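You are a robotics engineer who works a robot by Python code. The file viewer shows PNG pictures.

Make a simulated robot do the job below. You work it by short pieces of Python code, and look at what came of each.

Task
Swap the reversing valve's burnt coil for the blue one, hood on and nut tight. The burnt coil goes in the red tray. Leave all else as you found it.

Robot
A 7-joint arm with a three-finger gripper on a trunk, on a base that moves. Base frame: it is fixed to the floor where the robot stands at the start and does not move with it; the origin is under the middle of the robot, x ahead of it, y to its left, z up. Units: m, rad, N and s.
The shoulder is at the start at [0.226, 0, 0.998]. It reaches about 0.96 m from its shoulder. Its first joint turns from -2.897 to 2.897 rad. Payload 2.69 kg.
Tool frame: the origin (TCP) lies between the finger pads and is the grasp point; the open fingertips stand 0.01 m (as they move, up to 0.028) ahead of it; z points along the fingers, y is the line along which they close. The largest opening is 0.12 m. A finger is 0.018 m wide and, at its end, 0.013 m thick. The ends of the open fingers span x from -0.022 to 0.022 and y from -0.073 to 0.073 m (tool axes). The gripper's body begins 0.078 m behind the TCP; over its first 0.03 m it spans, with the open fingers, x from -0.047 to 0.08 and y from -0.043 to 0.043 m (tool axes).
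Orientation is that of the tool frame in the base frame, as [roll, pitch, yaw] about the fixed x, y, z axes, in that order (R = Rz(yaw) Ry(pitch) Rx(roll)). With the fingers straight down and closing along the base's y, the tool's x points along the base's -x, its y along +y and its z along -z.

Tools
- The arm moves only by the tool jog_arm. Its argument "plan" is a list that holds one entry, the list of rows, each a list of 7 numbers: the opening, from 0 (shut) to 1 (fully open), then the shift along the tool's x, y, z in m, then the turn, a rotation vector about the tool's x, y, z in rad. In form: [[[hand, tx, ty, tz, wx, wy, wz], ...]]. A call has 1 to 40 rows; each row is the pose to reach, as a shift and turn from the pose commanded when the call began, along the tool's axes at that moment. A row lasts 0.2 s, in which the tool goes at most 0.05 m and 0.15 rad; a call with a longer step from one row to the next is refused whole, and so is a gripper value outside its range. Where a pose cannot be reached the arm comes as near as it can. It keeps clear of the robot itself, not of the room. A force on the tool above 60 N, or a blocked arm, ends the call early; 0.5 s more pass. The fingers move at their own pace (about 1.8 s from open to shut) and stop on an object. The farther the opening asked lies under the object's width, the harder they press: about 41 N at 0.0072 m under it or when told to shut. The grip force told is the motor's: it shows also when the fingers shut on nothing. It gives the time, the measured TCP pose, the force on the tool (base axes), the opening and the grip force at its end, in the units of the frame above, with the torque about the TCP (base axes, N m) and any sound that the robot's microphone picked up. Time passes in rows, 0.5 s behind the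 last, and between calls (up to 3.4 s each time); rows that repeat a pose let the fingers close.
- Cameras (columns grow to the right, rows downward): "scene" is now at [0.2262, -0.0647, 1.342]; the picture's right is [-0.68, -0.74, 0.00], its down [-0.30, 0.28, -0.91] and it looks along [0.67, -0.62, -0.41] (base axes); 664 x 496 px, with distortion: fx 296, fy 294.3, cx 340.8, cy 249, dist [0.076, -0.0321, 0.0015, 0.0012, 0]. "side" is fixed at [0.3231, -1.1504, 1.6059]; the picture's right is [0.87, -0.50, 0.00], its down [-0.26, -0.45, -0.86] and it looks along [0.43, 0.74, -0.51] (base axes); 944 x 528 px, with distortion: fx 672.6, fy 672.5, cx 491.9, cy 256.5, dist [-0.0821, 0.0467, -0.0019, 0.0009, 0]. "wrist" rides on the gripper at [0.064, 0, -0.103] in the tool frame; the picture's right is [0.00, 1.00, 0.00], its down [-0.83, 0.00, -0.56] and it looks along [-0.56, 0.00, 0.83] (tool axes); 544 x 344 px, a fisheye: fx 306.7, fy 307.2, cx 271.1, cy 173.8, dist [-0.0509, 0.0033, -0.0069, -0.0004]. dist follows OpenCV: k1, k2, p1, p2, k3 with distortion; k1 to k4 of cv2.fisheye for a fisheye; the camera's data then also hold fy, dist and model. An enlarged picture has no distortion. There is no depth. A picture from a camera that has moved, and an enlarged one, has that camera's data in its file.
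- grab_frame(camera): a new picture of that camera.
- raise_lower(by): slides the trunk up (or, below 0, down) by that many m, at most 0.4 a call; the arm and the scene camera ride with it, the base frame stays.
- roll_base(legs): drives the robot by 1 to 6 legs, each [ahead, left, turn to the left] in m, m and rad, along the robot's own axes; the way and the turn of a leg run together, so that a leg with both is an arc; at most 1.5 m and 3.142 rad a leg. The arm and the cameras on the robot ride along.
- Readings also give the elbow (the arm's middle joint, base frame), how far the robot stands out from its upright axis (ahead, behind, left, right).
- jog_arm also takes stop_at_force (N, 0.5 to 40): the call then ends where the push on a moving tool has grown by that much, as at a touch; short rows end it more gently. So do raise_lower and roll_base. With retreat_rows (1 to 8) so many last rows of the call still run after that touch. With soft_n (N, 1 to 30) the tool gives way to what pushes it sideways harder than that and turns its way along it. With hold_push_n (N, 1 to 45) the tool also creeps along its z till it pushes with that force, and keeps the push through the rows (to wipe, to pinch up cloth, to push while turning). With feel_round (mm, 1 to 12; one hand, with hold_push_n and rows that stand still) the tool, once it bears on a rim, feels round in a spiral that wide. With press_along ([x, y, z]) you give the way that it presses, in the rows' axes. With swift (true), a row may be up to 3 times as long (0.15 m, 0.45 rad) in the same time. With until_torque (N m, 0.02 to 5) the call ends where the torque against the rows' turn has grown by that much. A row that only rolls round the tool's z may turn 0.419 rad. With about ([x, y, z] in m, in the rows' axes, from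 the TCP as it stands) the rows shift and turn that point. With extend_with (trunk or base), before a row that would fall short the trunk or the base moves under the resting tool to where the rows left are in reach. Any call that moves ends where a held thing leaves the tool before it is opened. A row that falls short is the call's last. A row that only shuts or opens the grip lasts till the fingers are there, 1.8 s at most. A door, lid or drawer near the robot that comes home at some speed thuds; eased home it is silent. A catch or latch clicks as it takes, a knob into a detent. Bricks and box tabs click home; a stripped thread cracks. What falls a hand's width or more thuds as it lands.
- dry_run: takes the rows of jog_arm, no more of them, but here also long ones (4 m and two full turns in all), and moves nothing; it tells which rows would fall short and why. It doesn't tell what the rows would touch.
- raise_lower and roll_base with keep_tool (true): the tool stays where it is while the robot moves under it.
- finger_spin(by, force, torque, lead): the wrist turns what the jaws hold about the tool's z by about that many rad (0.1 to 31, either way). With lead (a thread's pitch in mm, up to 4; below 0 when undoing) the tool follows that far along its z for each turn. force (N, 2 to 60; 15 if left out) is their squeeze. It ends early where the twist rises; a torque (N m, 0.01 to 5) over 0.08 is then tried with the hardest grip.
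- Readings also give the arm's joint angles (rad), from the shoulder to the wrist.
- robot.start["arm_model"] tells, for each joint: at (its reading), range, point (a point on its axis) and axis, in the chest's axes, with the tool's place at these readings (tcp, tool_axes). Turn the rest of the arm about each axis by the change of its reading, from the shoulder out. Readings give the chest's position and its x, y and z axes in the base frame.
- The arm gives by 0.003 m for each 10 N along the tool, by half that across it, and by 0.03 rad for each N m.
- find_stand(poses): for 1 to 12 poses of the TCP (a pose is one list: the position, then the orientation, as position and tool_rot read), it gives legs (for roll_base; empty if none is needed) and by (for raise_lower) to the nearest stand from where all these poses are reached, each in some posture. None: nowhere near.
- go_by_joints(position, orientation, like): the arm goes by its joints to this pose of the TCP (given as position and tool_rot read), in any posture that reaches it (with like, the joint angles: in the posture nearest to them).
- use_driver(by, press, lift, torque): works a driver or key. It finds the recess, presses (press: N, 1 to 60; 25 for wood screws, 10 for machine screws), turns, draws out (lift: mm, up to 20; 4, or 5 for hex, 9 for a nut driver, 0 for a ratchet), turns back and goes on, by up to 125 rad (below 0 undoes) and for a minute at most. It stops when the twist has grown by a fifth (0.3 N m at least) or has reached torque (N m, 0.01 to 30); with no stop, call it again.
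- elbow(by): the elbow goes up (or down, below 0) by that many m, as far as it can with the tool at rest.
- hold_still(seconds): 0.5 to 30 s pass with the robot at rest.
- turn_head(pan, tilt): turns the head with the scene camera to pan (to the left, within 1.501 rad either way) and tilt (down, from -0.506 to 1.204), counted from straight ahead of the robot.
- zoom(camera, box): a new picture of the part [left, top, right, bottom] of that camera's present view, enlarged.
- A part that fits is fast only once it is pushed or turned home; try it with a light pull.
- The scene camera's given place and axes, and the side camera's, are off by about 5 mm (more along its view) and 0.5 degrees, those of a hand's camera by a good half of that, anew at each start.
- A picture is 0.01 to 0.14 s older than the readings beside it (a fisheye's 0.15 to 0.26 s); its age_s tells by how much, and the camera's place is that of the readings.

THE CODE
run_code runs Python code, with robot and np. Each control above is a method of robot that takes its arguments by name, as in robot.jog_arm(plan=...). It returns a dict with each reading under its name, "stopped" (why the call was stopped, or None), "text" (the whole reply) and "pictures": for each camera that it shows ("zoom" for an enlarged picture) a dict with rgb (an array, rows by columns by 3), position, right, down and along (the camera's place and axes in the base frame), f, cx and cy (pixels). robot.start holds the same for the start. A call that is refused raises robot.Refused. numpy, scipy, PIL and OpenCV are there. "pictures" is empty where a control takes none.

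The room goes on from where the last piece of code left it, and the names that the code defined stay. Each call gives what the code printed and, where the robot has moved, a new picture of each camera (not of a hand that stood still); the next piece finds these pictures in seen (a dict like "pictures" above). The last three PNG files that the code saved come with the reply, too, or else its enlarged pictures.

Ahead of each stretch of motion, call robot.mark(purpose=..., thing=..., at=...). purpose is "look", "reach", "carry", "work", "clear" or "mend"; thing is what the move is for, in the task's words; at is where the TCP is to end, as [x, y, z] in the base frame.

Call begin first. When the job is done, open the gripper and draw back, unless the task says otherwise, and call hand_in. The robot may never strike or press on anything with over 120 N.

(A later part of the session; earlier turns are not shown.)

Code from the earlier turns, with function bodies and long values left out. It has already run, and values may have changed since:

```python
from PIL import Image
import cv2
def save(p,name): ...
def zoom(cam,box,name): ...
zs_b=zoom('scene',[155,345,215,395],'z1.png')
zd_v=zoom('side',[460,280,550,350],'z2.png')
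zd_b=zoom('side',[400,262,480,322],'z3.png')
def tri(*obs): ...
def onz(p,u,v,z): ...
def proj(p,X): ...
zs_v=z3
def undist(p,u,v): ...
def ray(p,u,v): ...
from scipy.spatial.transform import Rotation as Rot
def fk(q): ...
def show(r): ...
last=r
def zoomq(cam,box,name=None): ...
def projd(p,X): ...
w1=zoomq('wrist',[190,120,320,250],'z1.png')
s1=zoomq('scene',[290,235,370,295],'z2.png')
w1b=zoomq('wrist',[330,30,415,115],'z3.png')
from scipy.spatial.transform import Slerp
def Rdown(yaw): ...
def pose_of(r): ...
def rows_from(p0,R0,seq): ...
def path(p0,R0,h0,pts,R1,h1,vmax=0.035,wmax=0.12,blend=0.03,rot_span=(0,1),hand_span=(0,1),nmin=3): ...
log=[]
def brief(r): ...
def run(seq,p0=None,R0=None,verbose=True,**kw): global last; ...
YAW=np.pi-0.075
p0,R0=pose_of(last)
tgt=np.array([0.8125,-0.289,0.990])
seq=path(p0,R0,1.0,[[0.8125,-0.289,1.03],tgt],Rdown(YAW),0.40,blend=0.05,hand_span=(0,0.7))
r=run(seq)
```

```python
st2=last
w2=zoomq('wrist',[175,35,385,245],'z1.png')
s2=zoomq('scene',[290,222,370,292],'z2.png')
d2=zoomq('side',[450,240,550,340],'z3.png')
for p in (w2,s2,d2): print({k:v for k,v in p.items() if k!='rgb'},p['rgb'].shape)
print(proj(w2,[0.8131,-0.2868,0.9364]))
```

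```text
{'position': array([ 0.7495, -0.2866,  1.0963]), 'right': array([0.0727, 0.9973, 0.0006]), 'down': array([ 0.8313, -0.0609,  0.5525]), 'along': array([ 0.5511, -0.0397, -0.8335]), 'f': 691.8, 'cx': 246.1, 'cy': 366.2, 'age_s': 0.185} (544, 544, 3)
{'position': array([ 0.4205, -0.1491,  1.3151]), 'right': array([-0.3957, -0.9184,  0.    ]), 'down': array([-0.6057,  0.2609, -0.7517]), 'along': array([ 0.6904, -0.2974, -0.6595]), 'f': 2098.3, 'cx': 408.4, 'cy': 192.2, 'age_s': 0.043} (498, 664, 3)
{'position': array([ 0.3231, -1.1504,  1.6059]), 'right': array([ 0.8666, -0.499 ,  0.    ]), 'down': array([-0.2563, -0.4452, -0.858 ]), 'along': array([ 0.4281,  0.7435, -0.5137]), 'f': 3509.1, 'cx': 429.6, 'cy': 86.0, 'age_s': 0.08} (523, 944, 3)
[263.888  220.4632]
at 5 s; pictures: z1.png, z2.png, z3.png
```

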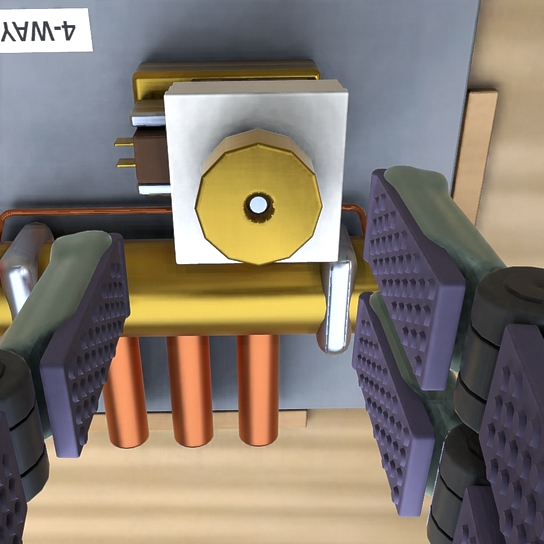

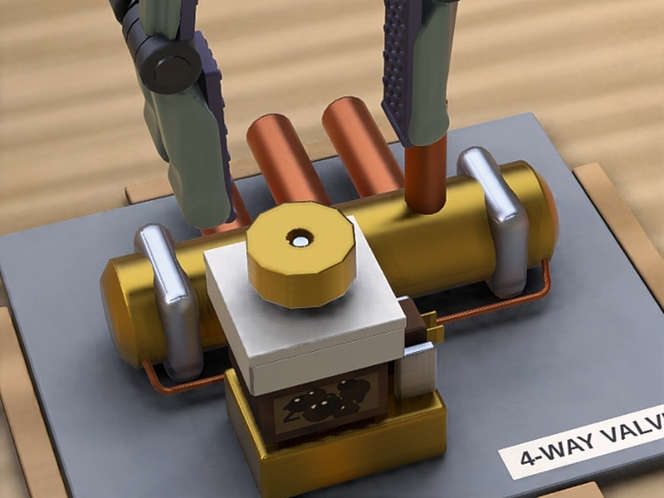

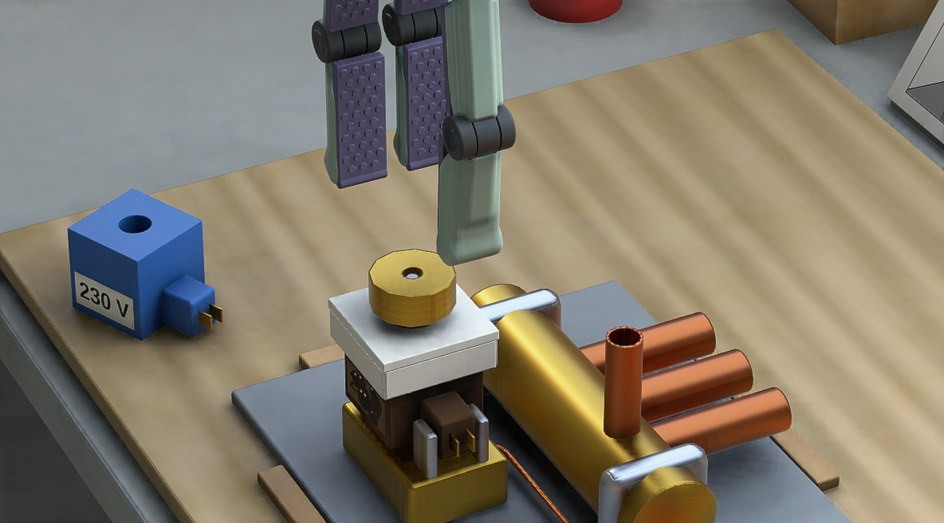

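```python
from PIL import ImageDraw
def crop(p,box,s,name,marks=(),step=20):
    im=Image.fromarray(p['rgb']).crop(box).resize((int((box[2]-box[0])*s),int((box[3]-box[1])*s)),Image.BICUBIC)
    d=ImageDraw.Draw(im)
    for u in range(int(np.ceil(box[0]/step))*step,box[2],step):
        x=(u+0.5-box[0])*s;d.line([x,0,x,8],fill=(255,255,0));d.text((x+2,8),str(u),fill=(255,255,0))
    for v in range(int(np.ceil(box[1]/step))*step,box[3],step):
        y=(v+0.5-box[1])*s;d.line([0,y,8,y],fill=(255,255,0));d.text((10,y-5),str(v),fill=(255,255,0))
    for u,v in marks:
        x=(u+0.5-box[0])*s;y=(v+0.5-box[1])*s
        d.line([x-5,y,x+5,y],fill=(255,0,0));d.line([x,y-5,x,y+5],fill=(255,0,0))
    im.save(name)
P,R=pose_of(last);g=last['finger_gap']
def padpts(P,R,g,zt):
    return [P+R.apply([x,y,zt]) for x,y in ((0.022,g/2),(0.004,g/2),(-0.004,g/2),(-0.022,g/2),(0.009,-g/2),(-0.009,-g/2))]
pp=padpts(P,R,g,0.027)
d2f=zoomq('side',[465,245,515,295])
s2f=zoomq('scene',[300,228,360,275])
for nm,p in (('z1.png',w2),('z2.png',d2f),('z3.png',s2f)):
    h,w=p['rgb'].shape[:2]
    m=[proj(p,x) for x in pp];print(np.round(m,1).tolist())
    crop(p,(0,0,w,h),2 if p is w2 else 1.5,nm,m,step=50)
```

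```text
[[377.8, 174.6], [368.2, 260.3], [364.4, 294.6], [356.6, 364.8], [135.7, 236.7], [142.7, 314.1]]
[[290.6, 325.7], [387.1, 301.6], [429.7, 291.0], [524.7, 267.2], [481.2, 449.2], [579.3, 423.7]]
[[195.5, 263.4], [167.5, 197.6], [155.6, 169.3], [129.5, 107.8], [439.3, 157.8], [406.8, 96.9]]
at 5 s; pictures: z1.png, z2.png, z3.png
```

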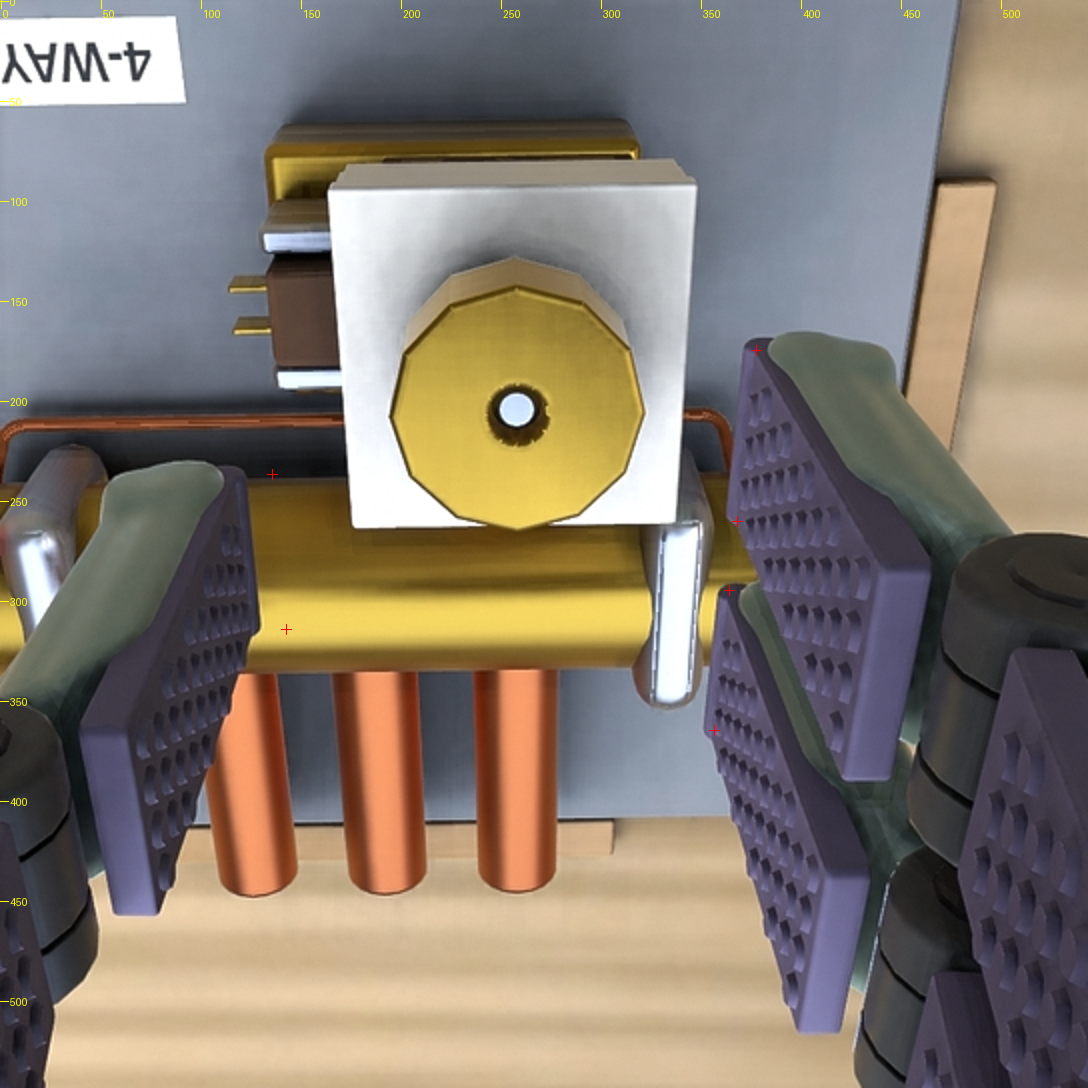

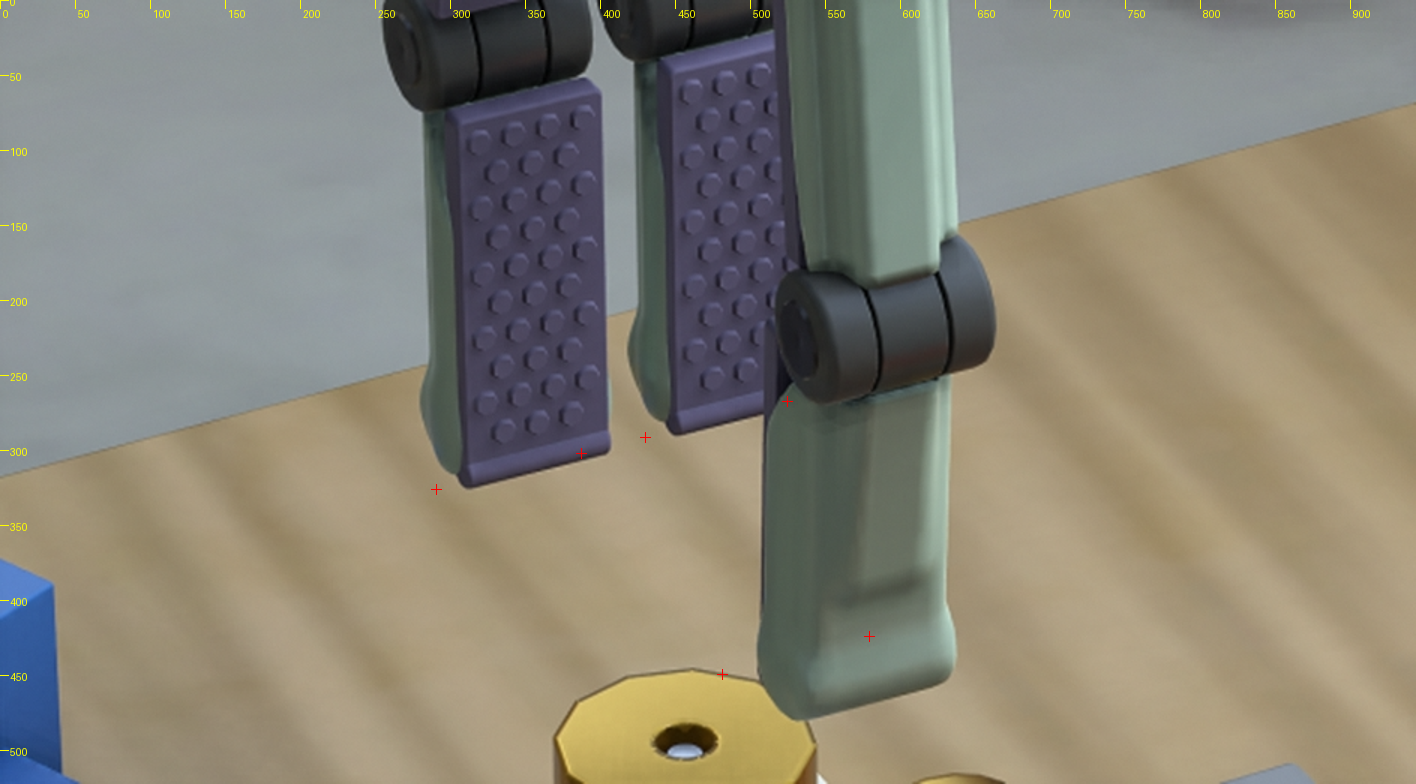

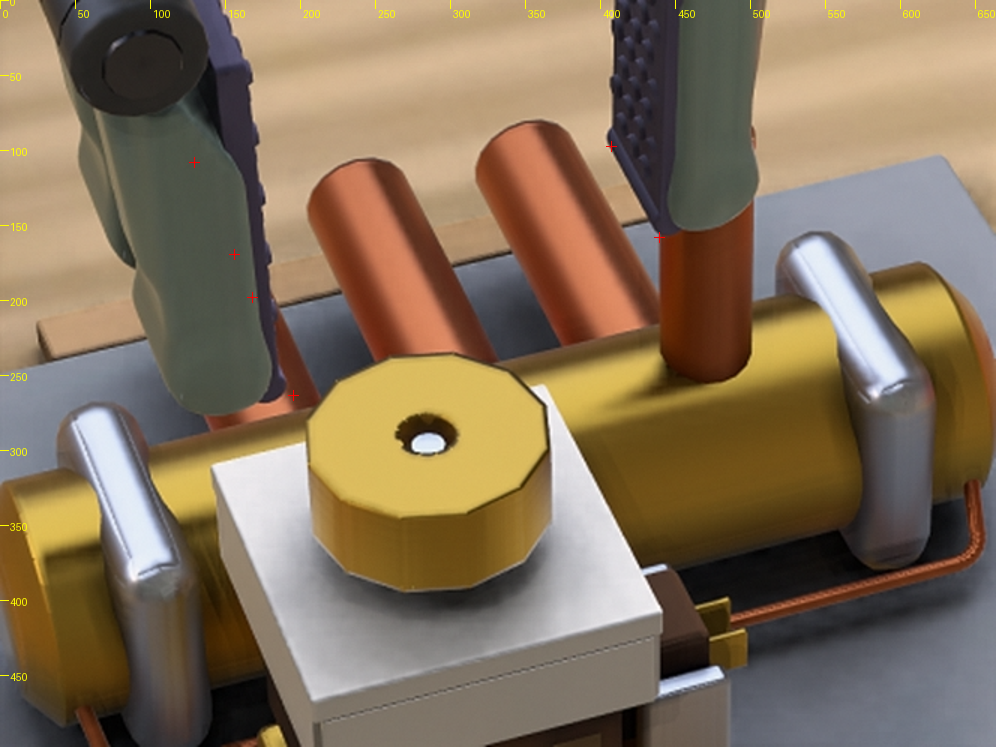

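```python
from scipy.optimize import least_squares
def camfix(p,e):
    """camera dict corrected by a mount error e=(t3,r3) in camera axes"""
    Rc=np.c_[p['right'],p['down'],p['along']]
    U,_,Vt=np.linalg.svd(Rc);Rc=U@Vt
    Rn=Rc@Rot.from_rotvec(e[3:]).as_matrix()
    q=dict(p);q['position']=p['position']+Rc@e[:3];q['right'],q['down'],q['along']=Rn.T
    return q
OBS=[]  # cam name, picture, point name, u, v, sigma
def add(cam,p,d,s=1.0):
    for k,uv in d.items(): OBS.append((cam,p,k,uv[0],uv[1],s))
add('scene',zs_v,{'nut':(264,171),'h-+':(231,271),'h--':(361,219),'h++':(182,209),'pipe':(356,70)},1.5)
add('scene',zs_b,{'bh':(291.5,185),'b-+':(274,278),'b--':(429,156),'b+-':(307,99),'b++':(152,218),'B-+':(313,411),'B--':(462,284)},2)
add('side',zd_v,{'nut':(349,92),'h-+':(230,129),'h--':(307,223),'h+-':(472,175),'pipe':(651,182)},1.5)
add('side',zd_b,{'bh':(434,182),'b-+':(322,189),'b--':(438,244),'b+-':(546,176),'b++':(430,123),'B-+':(331,319),'B--':(444,375)},1.5)
add('wrist',w1,{'nut':(255.5,322),'h-+':(307,166),'h--':(125,227),'h++':(384,316),'h+-':(213,372),'pipe':(143,521)},1.5)
add('wrist',w1b,{'bh':(286,310),'b-+':(315,150),'b--':(135,317),'b+-':(260,454),'b++':(435,305),'B-+':(247,117),'B--':(92,267)},1.5)
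add('scene',s1,{'nut':(294,168),'h-+':(234,306),'h--':(417,261),'h++':(182,184),'h+-':(358,143),'pipe':(441,12)},1.5)
add('wrist',w2,{'nut':(258.8,206.3),'h--':(164,92),'h-+':(348.3,91.3),'h++':(338.3,261),'h+-':(176.3,263.3)},1)
add('wrist',w2,{'f0':(372,171.5),'f1':(364,259),'f2':(360,294),'f3':(352,365),'f4':(123,235.5),'f5':(129.5,315)},1.5)
add('side',d2f,{'f0':(311,324.7),'f1':(406.7,301.3),'f2':(450,290),'nut':(457,494)},2.5)
add('scene',s2f,{'f0':(188.7,264.7),'f4':(440.7,154),'f5':(406,93.3),'nut':(284.5,289),'h-+':(208,468),'h--':(441,407),'h++':(141,310)},2)
P2,R2=pose_of(st2);g2=st2['finger_gap']
def model(x):
    E={'scene':x[0:6],'side':x[6:12],'wrist':x[12:18]}
    X={}
    X['nut']=x[18:21];X['pipe']=x[21:24]
    hx,hy,hz,hyaw,hw,hl=x[24:30];bx,by,bz,byaw,bw,bl,bh=x[30:37];zt,dg=x[37:39]
    for a,sa in (('-',-1),('+',1)):
        for b,sb in (('-',-1),('+',1)):
            X['h'+a+b]=np.array([hx,hy,hz])+Rot.from_euler('z',hyaw).apply([sa*hw/2,sb*hl/2,0])
            X['b'+a+b]=np.array([bx,by,bz])+Rot.from_euler('z',byaw).apply([sa*bw/2,sb*bl/2,0])
            X['B'+a+b]=X['b'+a+b]-[0,0,bh]
    X['bh']=np.array([bx,by,bz])
    for i,p in enumerate(padpts(P2,R2,g2+dg,zt)): X['f%d'%i]=p
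    return E,X
def resid(x,det=False):
    E,X=model(x);out=[]
    for cam,p,k,u,v,s in OBS:
        e=(proj(camfix(p,E[cam]),X[k])-[u,v]);out+=list(e/s)
        if det: print(cam,k,np.round(e,1))
    for c,st,sr in (('scene',0.005,0.009),('side',0.005,0.009),('wrist',0.003,0.005)):
        out+=list(E[c][:3]/st)+list(E[c][3:]/sr)
    out.append((x[37]-0.026)/0.003);out.append(x[38]/0.002)
    return np.array(out)
x0=np.r_[np.zeros(18),0.813,-0.287,0.936,0.862,-0.345,0.928,0.813,-0.287,0.919,-0.07,0.044,0.044,0.777,-0.139,0.884,0.36,0.036,0.036,0.036,0.026,0]
sol=least_squares(resid,x0,x_scale=0.001);xs=sol.x
sd=np.sqrt(np.diag(np.linalg.inv(sol.jac.T@sol.jac)))
resid(xs,True);print(2*sol.cost,len(sol.fun))
E,X=model(xs);print(E)
print('nut',xs[18:21],sd[18:21]);print('hood',xs[24:30],sd[24:30]);print('blue',xs[30:37],sd[30:37]);print('tip',xs[37:],sd[37:])
```

```text
scene nut [-1.   0.3]
scene h-+ [1.  0.6]
scene h-- [-0.5  0.7]
scene h++ [-0.1 -0.6]
scene pipe [-0.2  0.7]
scene bh [0.  0.5]
scene b-+ [0.1 0.7]
scene b-- [-1.  -1.1]
scene b+- [ 0.7 -0.2]
scene b++ [-0.4 -1.1]
scene B-+ [ 0.6 -0.1]
scene B-- [ 0.  -0.2]
side nut [-0.1 -0.4]
side h-+ [-0.8 -0.9]
side h-- [-0.1 -1.2]
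side h+- [-0.2 -0.8]
side pipe [-0.2  0.4]
side bh [-0.1  0.6]
side b-+ [-0.4  0.2]
side b-- [-0.2  0.6]
side b+- [-0.1  0. ]
side b++ [ 0.1 -0.4]
side B-+ [-0.8 -0.3]
side B-- [1.  0.3]
wrist nut [-0.3 -0.9]
wrist h-+ [ 3.1 -2.5]
wrist h-- [0.1 2.4]
wrist h++ [ 1.  -0.1]
wrist h+- [-0.8 -0.1]
wrist pipe [-0.2 -0.4]
wrist bh [-0.2  0.4]
wrist b-+ [ 0.  -0.8]
wrist b-- [ 2.6 -1. ]
wrist b+- [-0.2  0.5]
wrist b++ [-0.5 -0.1]
wrist B-+ [-0.5  0.2]
wrist B-- [-0.7  0.9]
scene nut [ 0.1 -0.1]
scene h-+ [0.4 2.4]
scene h-- [0.7 0.7]
scene h++ [-0.1 -0.1]
scene h+- [-1.5 -1.1]
scene pipe [-0.2 -1.4]
wrist nut [-0.2  0.5]
wrist h-- [0.1 1.2]
wrist h-+ [-0.2 -0.1]
wrist h++ [-1.9 -0.3]
wrist h+- [-0.3 -0.7]
wrist f0 [ 2.  -0.5]
wrist f1 [0.  0.2]
wrist f2 [0.1 0.6]
wrist f3 [-0.1  1.6]
wrist f4 [-1.4 -0.9]
wrist f5 [-0.2 -0.6]
side f0 [1.2 1.2]
side f1 [2.3 0.4]
side f2 [1.7 1. ]
side nut [-0.9  0.8]
scene f0 [ 0.5 -2.6]
scene f4 [-2.3  1.4]
scene f5 [0.  1.2]
scene nut [ 0.3 -0.4]
scene h-+ [ 0.8 -0.6]
scene h-- [1. 1.]
scene h++ [ 0.9 -1. ]
51.98934238211857 150
{'scene': array([ 0.003 ,  0.0001,  0.0012,  0.0026, -0.0046,  0.001 ]), 'side': array([ 0.0024, -0.0033,  0.0016, -0.0011, -0.0053,  0.    ]), 'wrist': array([0.0005, 0.0013, 0.0022, 0.0031, 0.0095, 0.0002])}
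nut [ 0.8095 -0.2859  0.9404] [0.0003 0.0002 0.002 ]
hood [ 0.8095 -0.2861  0.9234 -0.059   0.0435  0.0434] [0.0003 0.0002 0.002  0.0033 0.0002 0.0002]
blue [ 0.773  -0.1397  0.8889  0.3723  0.0355  0.0356  0.0352] [0.0005 0.0004 0.0021 0.004  0.0002 0.0002 0.0003]
tip [0.0248 0.0006] [0.002  0.0003]
at 5 s; pictures: none, as the robot has not moved
```

```python
CAL=E
def cz(cam,box,name=None): return camfix(zoomq(cam,box,name),CAL[cam])
def around(cam,X,half,name=None):
    p=seen[cam] if cam in seen else robot.start['pictures'][cam]
    if 'pictures' in last and cam in last['pictures']: p=last['pictures'][cam]
    u,v=projd(camfix(p,CAL[cam]),X);h,w=p['rgb'].shape[:2]
    hx,hy=half
    return cz(cam,[max(0,u-hx),max(0,v-hy),min(w,u+hx),min(h,v+hy)],name)
STEM=np.array([0.8095,-0.2859]);VY=np.pi-0.059
p0,R0=pose_of(last)
tgt=np.r_[STEM,0.9555]
seq=path(p0,R0,0.40,[np.r_[STEM,0.975],tgt],Rdown(2.823),0.34,vmax=0.015,blend=0.01,rot_span=(0,0.7))
robot.mark(purpose='reach',thing="reversing valve's nut",at=tgt.tolist())
r=run(seq,stop_at_force=8)
NT=np.r_[STEM,0.935]
w3=around('wrist',NT,(90,90),'z1.png');s3=around('scene',NT,(32,24),'z2.png');d3=around('side',NT,(45,28),'z3.png')
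```

```text
time: 7.3
position: [0.8077, -0.2853, 0.9547]
tool_rot: [-3.139, 0.005, 2.823]
force: [0.3, 0.0, 0.5]
moment: [0.0, 0.01, 0.01]
finger_gap: 0.041
grasp_force: 0.1
joint angles: [-1.159, 1.876, 1.262, 1.932, 1.175, 1.731, 2.149]
elbow: [0.6854, 0.0492, 1.116]
joints allow a turn about the tool's z of: [0.873, -1.396]
trunk travel left (down, up): [-0.575, 0.038]
robot x, y, heading: [0.1987, -0.044, -0.458]
stands out: [0.701, 0.306, 0.37, 0.306]
chest position: [0.3133, -0.1025, 0.9981]
chest axes: [[0.8978, -0.4405, 0.0], [0.4405, 0.8978, 0.0], [0.0, 0.0, 1.0]]
head pan, tilt: [0.049, 0.721]
at 7 s; pictures: scene, wrist, side, z1.png, z2.png, z3.png
```

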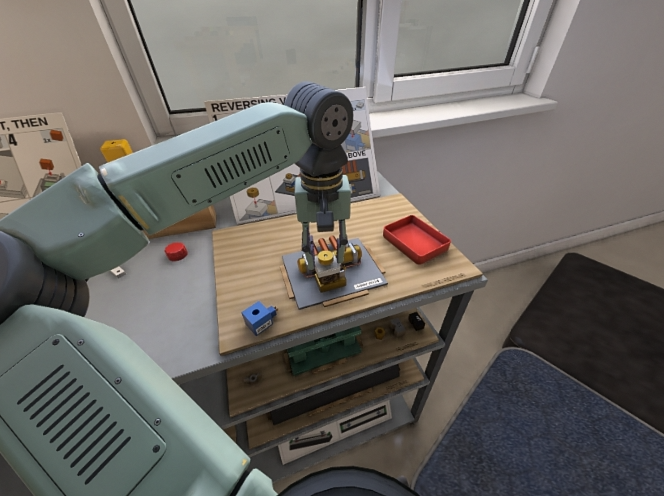

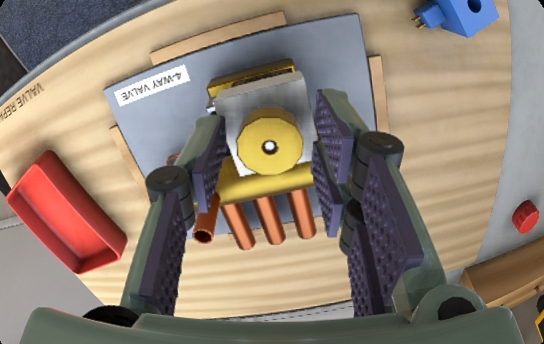

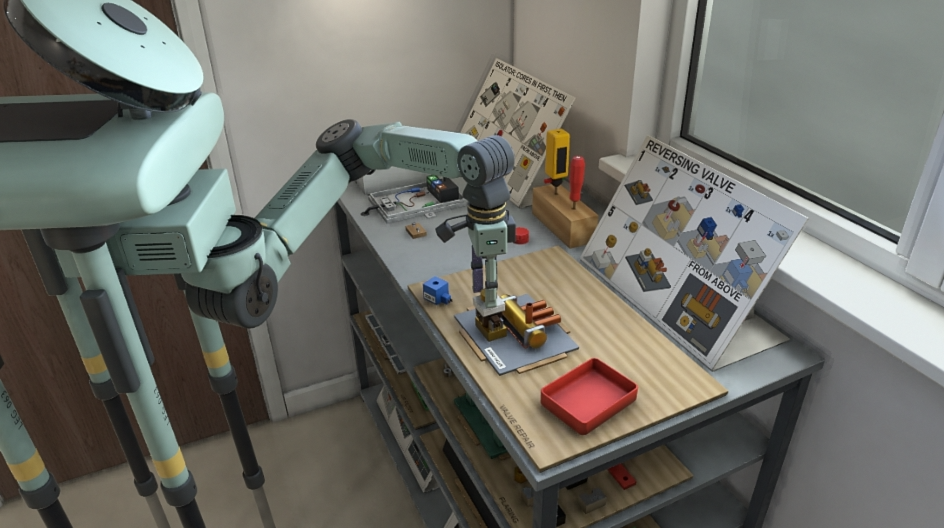

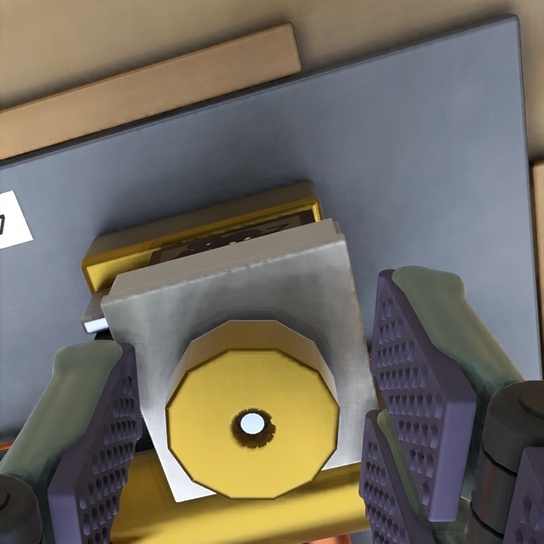

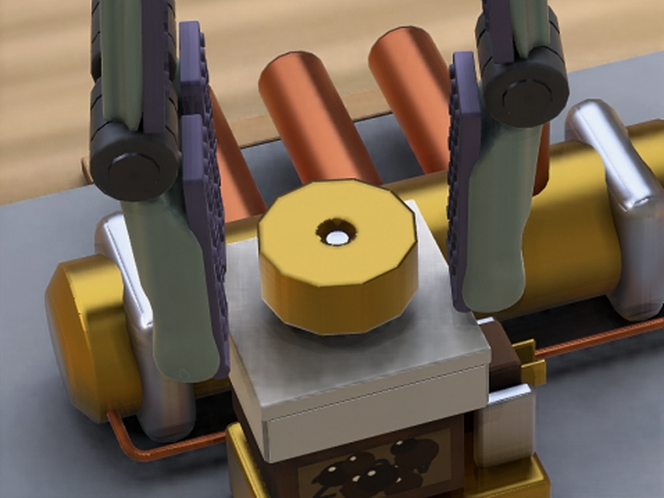

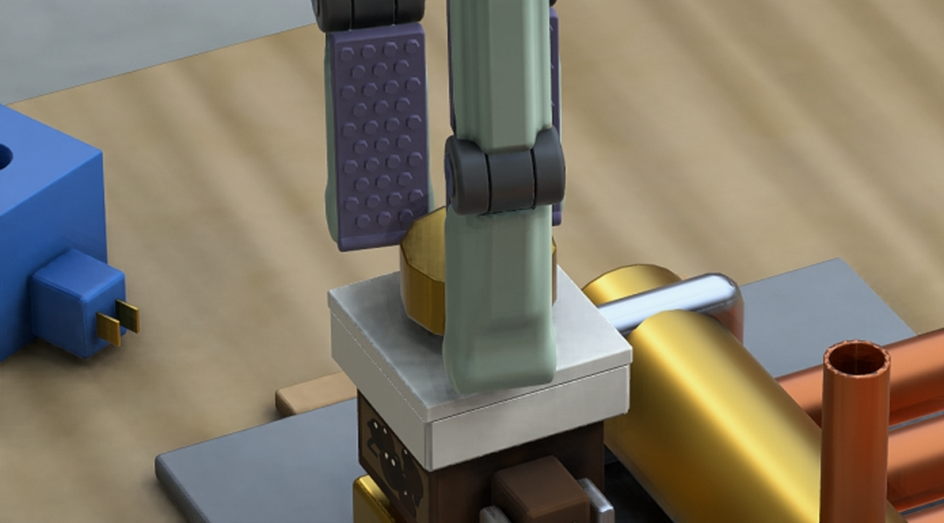

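```python
def apply_row(p,R,row): return p+R.apply(row[1:4]),R*Rot.from_rotvec(row[4:7])
# rebuild commanded pose
c1=(np.array([0.8125,-0.289,0.990]),Rdown(YAW))
row=rows_from(*pose_of(st2),[seq[-1]])[0]
cmd=apply_row(*c1,row);print('cmd',cmd[0],cmd[1].as_euler('xyz'))
nut=xs[18:21]
print(proj(w3,nut),proj(s3,nut))
print(tri((w3,253.5,428),(s3,337.5,232)), onz(w3,253.5,428,nut[2]), onz(s3,337.5,232,nut[2]))
print('side nut centre px',proj(d3,nut),(401+557)/2)
P,R=pose_of(last)
for p in (w3,s3,d3): print(np.round([proj(p,x) for x in padpts(P,R,last['finger_gap']+0.0006,0.0255)],1).tolist())
print(robot.grab_frame(camera='wrist')['text'])
```

```text
cmd [ 0.8079 -0.2851  0.9537] [-3.1403  0.0055  2.8246]
[247.1748 429.9263] [336.2386 230.677 ]
(array([ 0.8091, -0.2854,  0.9405]), [0.0006, 0.0006]) [ 0.8095 -0.2848  0.9404] [ 0.8091 -0.286   0.9404]
side nut centre px [476.934  244.8695] 479.0
[[375.9, 268.0], [366.2, 370.1], [362.3, 411.0], [354.4, 494.2], [125.4, 342.0], [133.4, 434.4]]
[[228.0, 374.6], [226.0, 304.5], [225.2, 274.4], [223.3, 209.0], [455.8, 309.0], [448.5, 241.9]]
[[335.7, 248.5], [427.2, 237.6], [467.8, 232.8], [558.6, 221.9], [442.5, 361.5], [536.3, 350.0]]
taken
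at 7 s; pictures: none, as the robot has not moved
```

```python
hand=0.34
def go(seq,verbose=False,**kw):
    """rows from the tracked commanded pose"""
    global cmd,hand,last
    r=robot.jog_arm(plan=[rows_from(cmd[0],cmd[1],seq)],**kw);last=r;log.append(r)
    show(r) if (verbose or r['stopped']) else brief(r)
    if r['stopped'] or 'hold_push_n' in kw or 'soft_n' in kw: cmd=pose_of(r)
    else: cmd=(np.array(seq[-1][0],float),seq[-1][1])
    hand=seq[-1][2]
    return r
STEM=np.array([0.8094,-0.2856])
tgt=np.r_[STEM,0.955]
robot.mark(purpose='reach',thing="reversing valve's nut",at=tgt.tolist())
r=go(path(*cmd,hand,[tgt],Rdown(2.823),0.29,nmin=2))
robot.mark(purpose='work',thing="reversing valve's nut",at=(tgt+[0,0,0.002]).tolist())
r=robot.finger_spin(by=-12.57,force=15,torque=1.0,lead=-1.0);last=r;show(r)
w4=around('wrist',NT,(90,90),'z1.png');s4=around('scene',NT,(32,24),'z2.png');d4=around('side',NT,(45,28),'z3.png')
```

```text
t 8.0 pos [0.8099, -0.2862, 0.9541] rot [-3.139, 0.004, 2.823] F [-0.4, -0.3, -0.4] M [0.0, 0.0, -0.01] gap 0.0349 grip 0.1 stopped None
time: 69.0
position: [0.8085, -0.2854, 0.9554]
tool_rot: [3.138, 0.003, -2.228]
force: [-0.3, 0.2, 0.9]
mean force: [-0.12, 0.03, 0.03]
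moment: [0.0, -0.01, 0.01]
finger_gap: 0.0433
grasp_force: 0.1
joint angles: [-1.159, 1.908, 1.285, 1.922, 1.152, 1.712, 0.93]
elbow: [0.6844, 0.0459, 1.1268]
trunk travel left (down, up): [-0.577, 0.037]
robot x, y, heading: [0.1987, -0.044, -0.458]
stands out: [0.703, 0.306, 0.368, 0.306]
chest position: [0.3137, -0.1017, 0.9997]
chest axes: [[0.8978, -0.4405, 0.0], [0.4405, 0.8978, 0.0], [0.0, 0.0, 1.0]]
head pan, tilt: [0.049, 0.721]
fingers rolled: -7.505
strokes: 7
at 69 s; pictures: scene, wrist, side, z1.png, z2.png, z3.png
```

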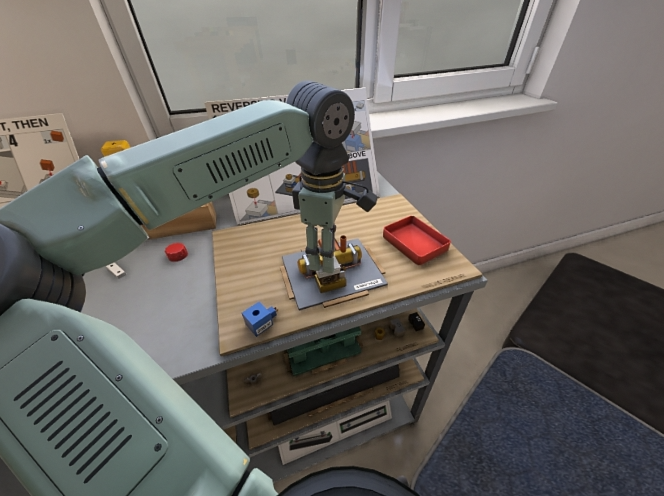

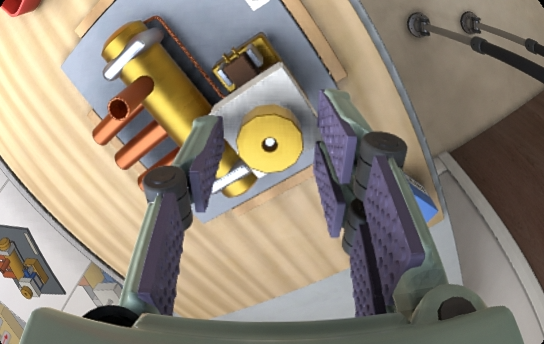

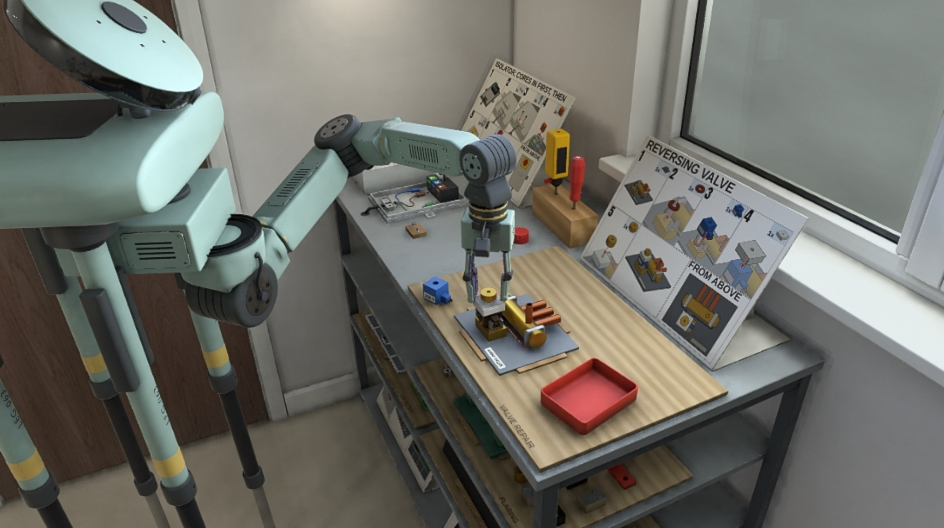

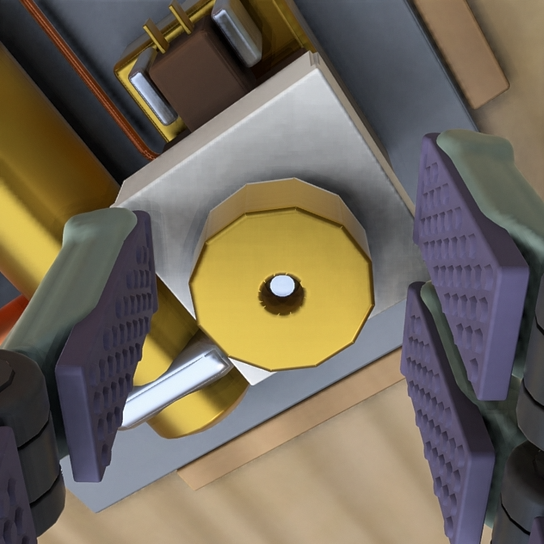

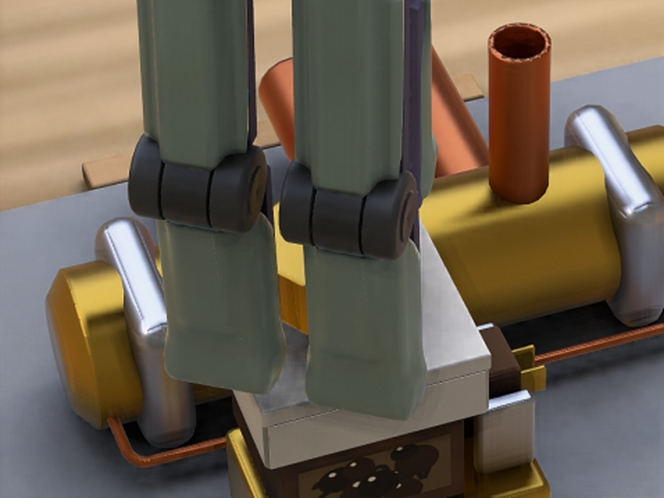

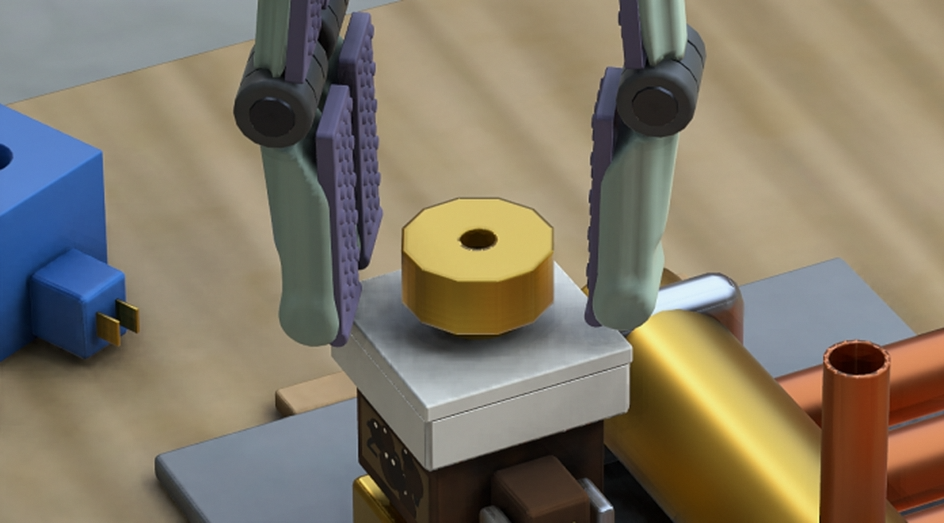

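```python
for a in (-3.5,-2.5,-1.5,-1,-0.5,0.5,1,1.5,2.0):
    print(a,robot.dry_run(plan=[[[0.36,0,0,0,0,0,a]]])['text'])
print(tri((w4,282,293),(d4,478,239)))
print({k:v for k,v in r.items() if k not in('pictures','text')})
```

```text
-3.5 every row is in reach
-2.5 every row is in reach
-1.5 every row is in reach
-1 every row is in reach
-0.5 every row is in reach
0.5 every row is in reach
1 every row is in reach
1.5 every row is in reach
2.0 every row is in reach
(array([ 0.8081, -0.2877,  0.9431]), [0.0006, 0.0006])
{'stopped': None, 'time': 69.0, 'position': [0.8085, -0.2854, 0.9554], 'tool_rot': [3.138, 0.003, -2.228], 'force': [-0.3, 0.2, 0.9], 'mean force': [-0.12, 0.03, 0.03], 'moment': [0.0, -0.01, 0.01], 'finger_gap': 0.0433, 'grasp_force': 0.1, 'joint angles': [-1.159, 1.908, 1.285, 1.922, 1.152, 1.712, 0.93], 'elbow': [0.6844, 0.0459, 1.1268], 'trunk travel left (down, up)': [-0.577, 0.037], 'robot x, y, heading': [0.1987, -0.044, -0.458], 'stands out': [0.703, 0.306, 0.368, 0.306], 'chest position': [0.3137, -0.1017, 0.9997], 'chest axes': [[0.8978, -0.4405, 0.0], [0.4405, 0.8978, 0.0], [0.0, 0.0, 1.0]], 'head pan, tilt': [0.049, 0.721], 'fingers rolled': -7.505, 'strokes': 7}
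at 69 s; pictures: scene, wrist, side
```

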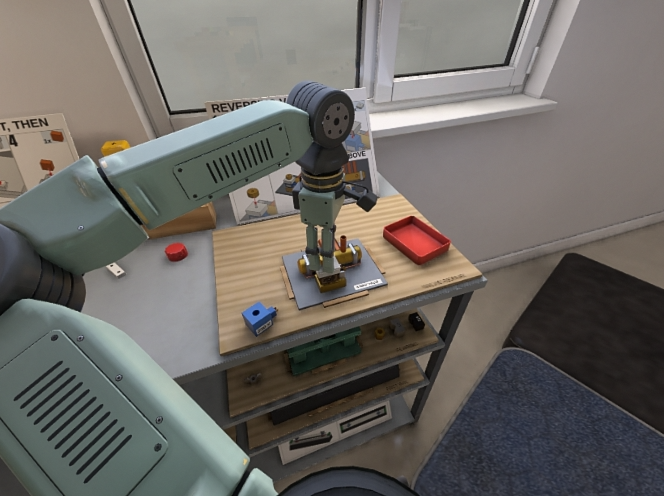

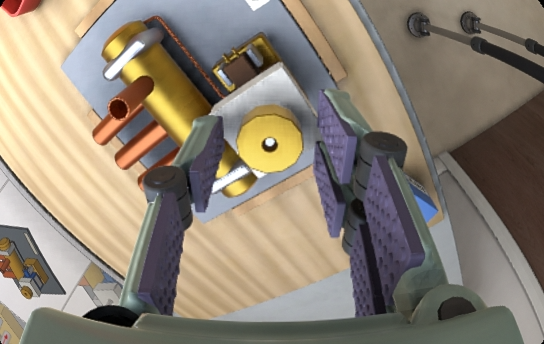

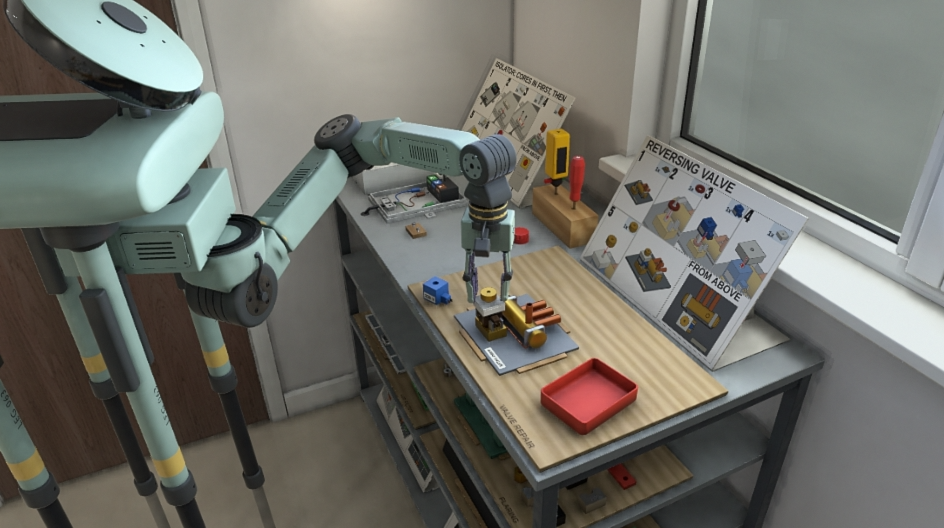

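```python
robot.mark(purpose='work',thing="reversing valve's nut",at=[0.809,-0.2855,0.96])
r=robot.finger_spin(by=-31,force=15,torque=1.0,lead=-1.0);last=r;show(r)
w5=around('wrist',NT,(90,90),'z1.png');s5=around('scene',NT,(32,24),'z2.png');d5=around('side',NT,(45,28),'z3.png')
```

```text
time: 136.4
position: [0.8092, -0.2842, 0.9576]
tool_rot: [3.129, -0.007, -1.173]
force: [0.1, 0.4, 0.0]
mean force: [-0.08, 0.01, -0.08]
moment: [0.01, 0.02, 0.0]
finger_gap: 0.042
grasp_force: 0.2
joint angles: [-1.152, 1.869, 1.262, 1.918, 1.169, 1.738, -0.133]
elbow: [0.6853, 0.0486, 1.1178]
trunk travel left (down, up): [-0.579, 0.034]
robot x, y, heading: [0.1987, -0.044, -0.458]
stands out: [0.726, 0.306, 0.37, 0.306]
chest position: [0.3136, -0.1018, 1.0024]
chest axes: [[0.8978, -0.4405, 0.0], [0.4405, 0.8978, 0.0], [0.0, 0.0, 1.0]]
head pan, tilt: [0.049, 0.721]
fingers rolled: -10.489
strokes: 7
at 136 s; pictures: scene, wrist, side, z1.png, z2.png, z3.png
```

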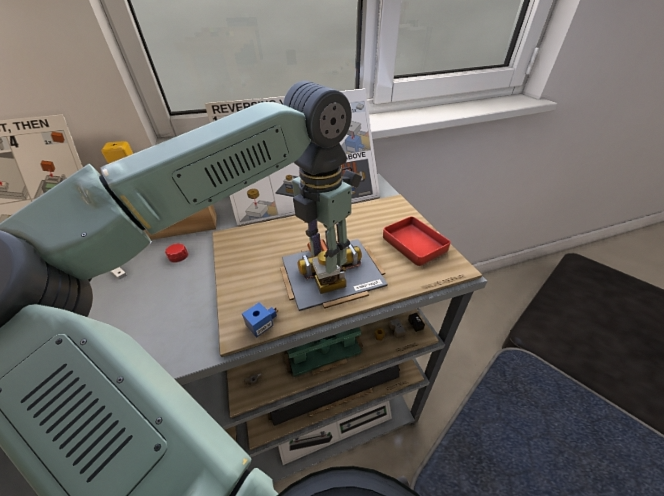

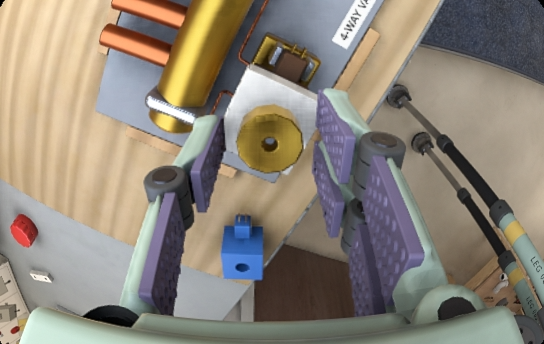

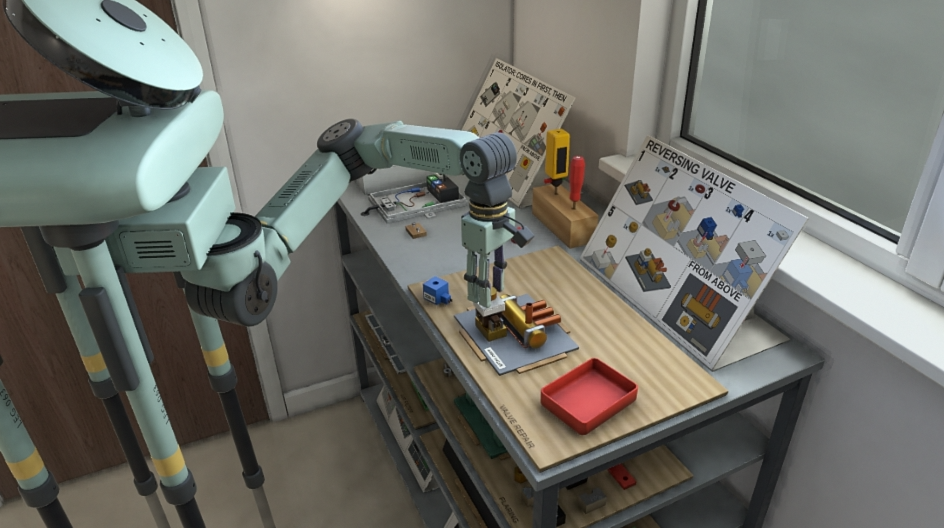

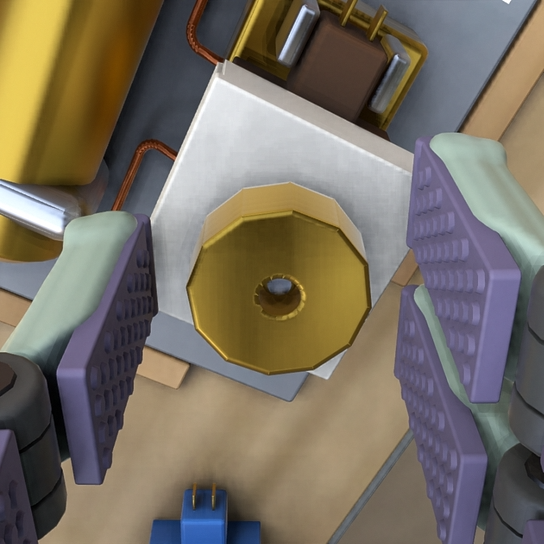

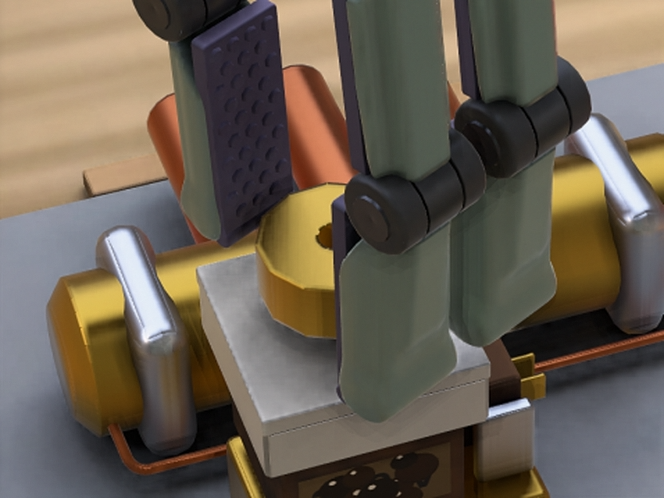

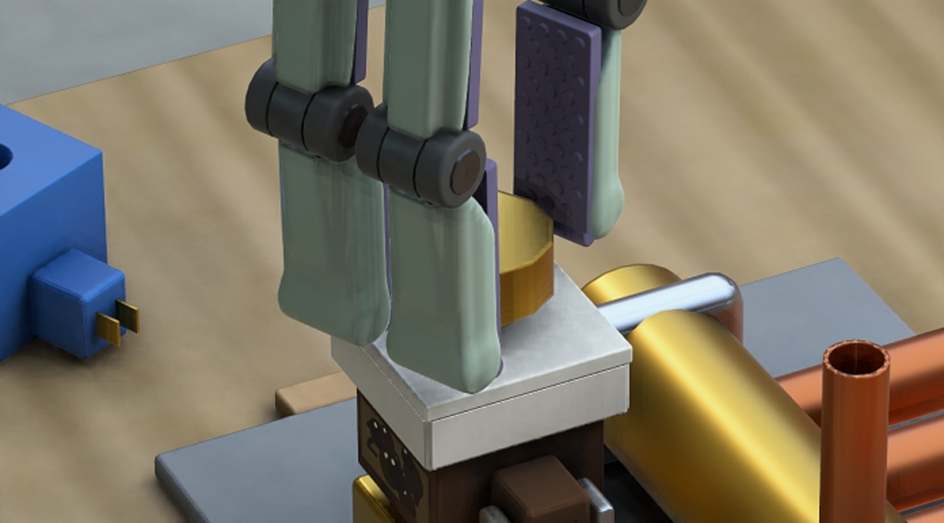

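```python
tot=7.505+10.489
robot.mark(purpose='work',thing="reversing valve's nut",at=[0.809,-0.2855,0.96])
r=robot.finger_spin(by=-31,force=15,torque=1.0,lead=-1.0);last=r;show(r);tot+=abs(r['fingers rolled'])
w6=around('wrist',NT,(90,90),'z1.png');s6=around('scene',NT,(32,24),'z2.png');d6=around('side',NT,(45,28),'z3.png')
```

```text
time: 180.7
position: [0.8088, -0.2857, 0.9655]
tool_rot: [3.135, 0.003, 0.056]
force: [1.4, -0.9, 0.4]
moment: [-0.01, 0.01, 0.0]
finger_gap: 0.0277
grasp_force: 40.5
joint angles: [-1.173, 1.944, 1.286, 1.909, 1.115, 1.691, -1.332]
elbow: [0.6775, 0.0467, 1.1404]
trunk travel left (down, up): [-0.575, 0.039]
robot x, y, heading: [0.1987, -0.044, -0.458]
stands out: [0.733, 0.306, 0.367, 0.306]
chest position: [0.3137, -0.1026, 0.9986]
chest axes: [[0.8978, -0.4405, 0.0], [0.4405, 0.8978, 0.0], [0.0, 0.0, 1.0]]
head pan, tilt: [0.049, 0.721]
fingers rolled: -10.647
strokes: 4
stopped: it has come off its thread and is still held
at 181 s; pictures: scene, wrist, side, z1.png, z2.png, z3.png
```

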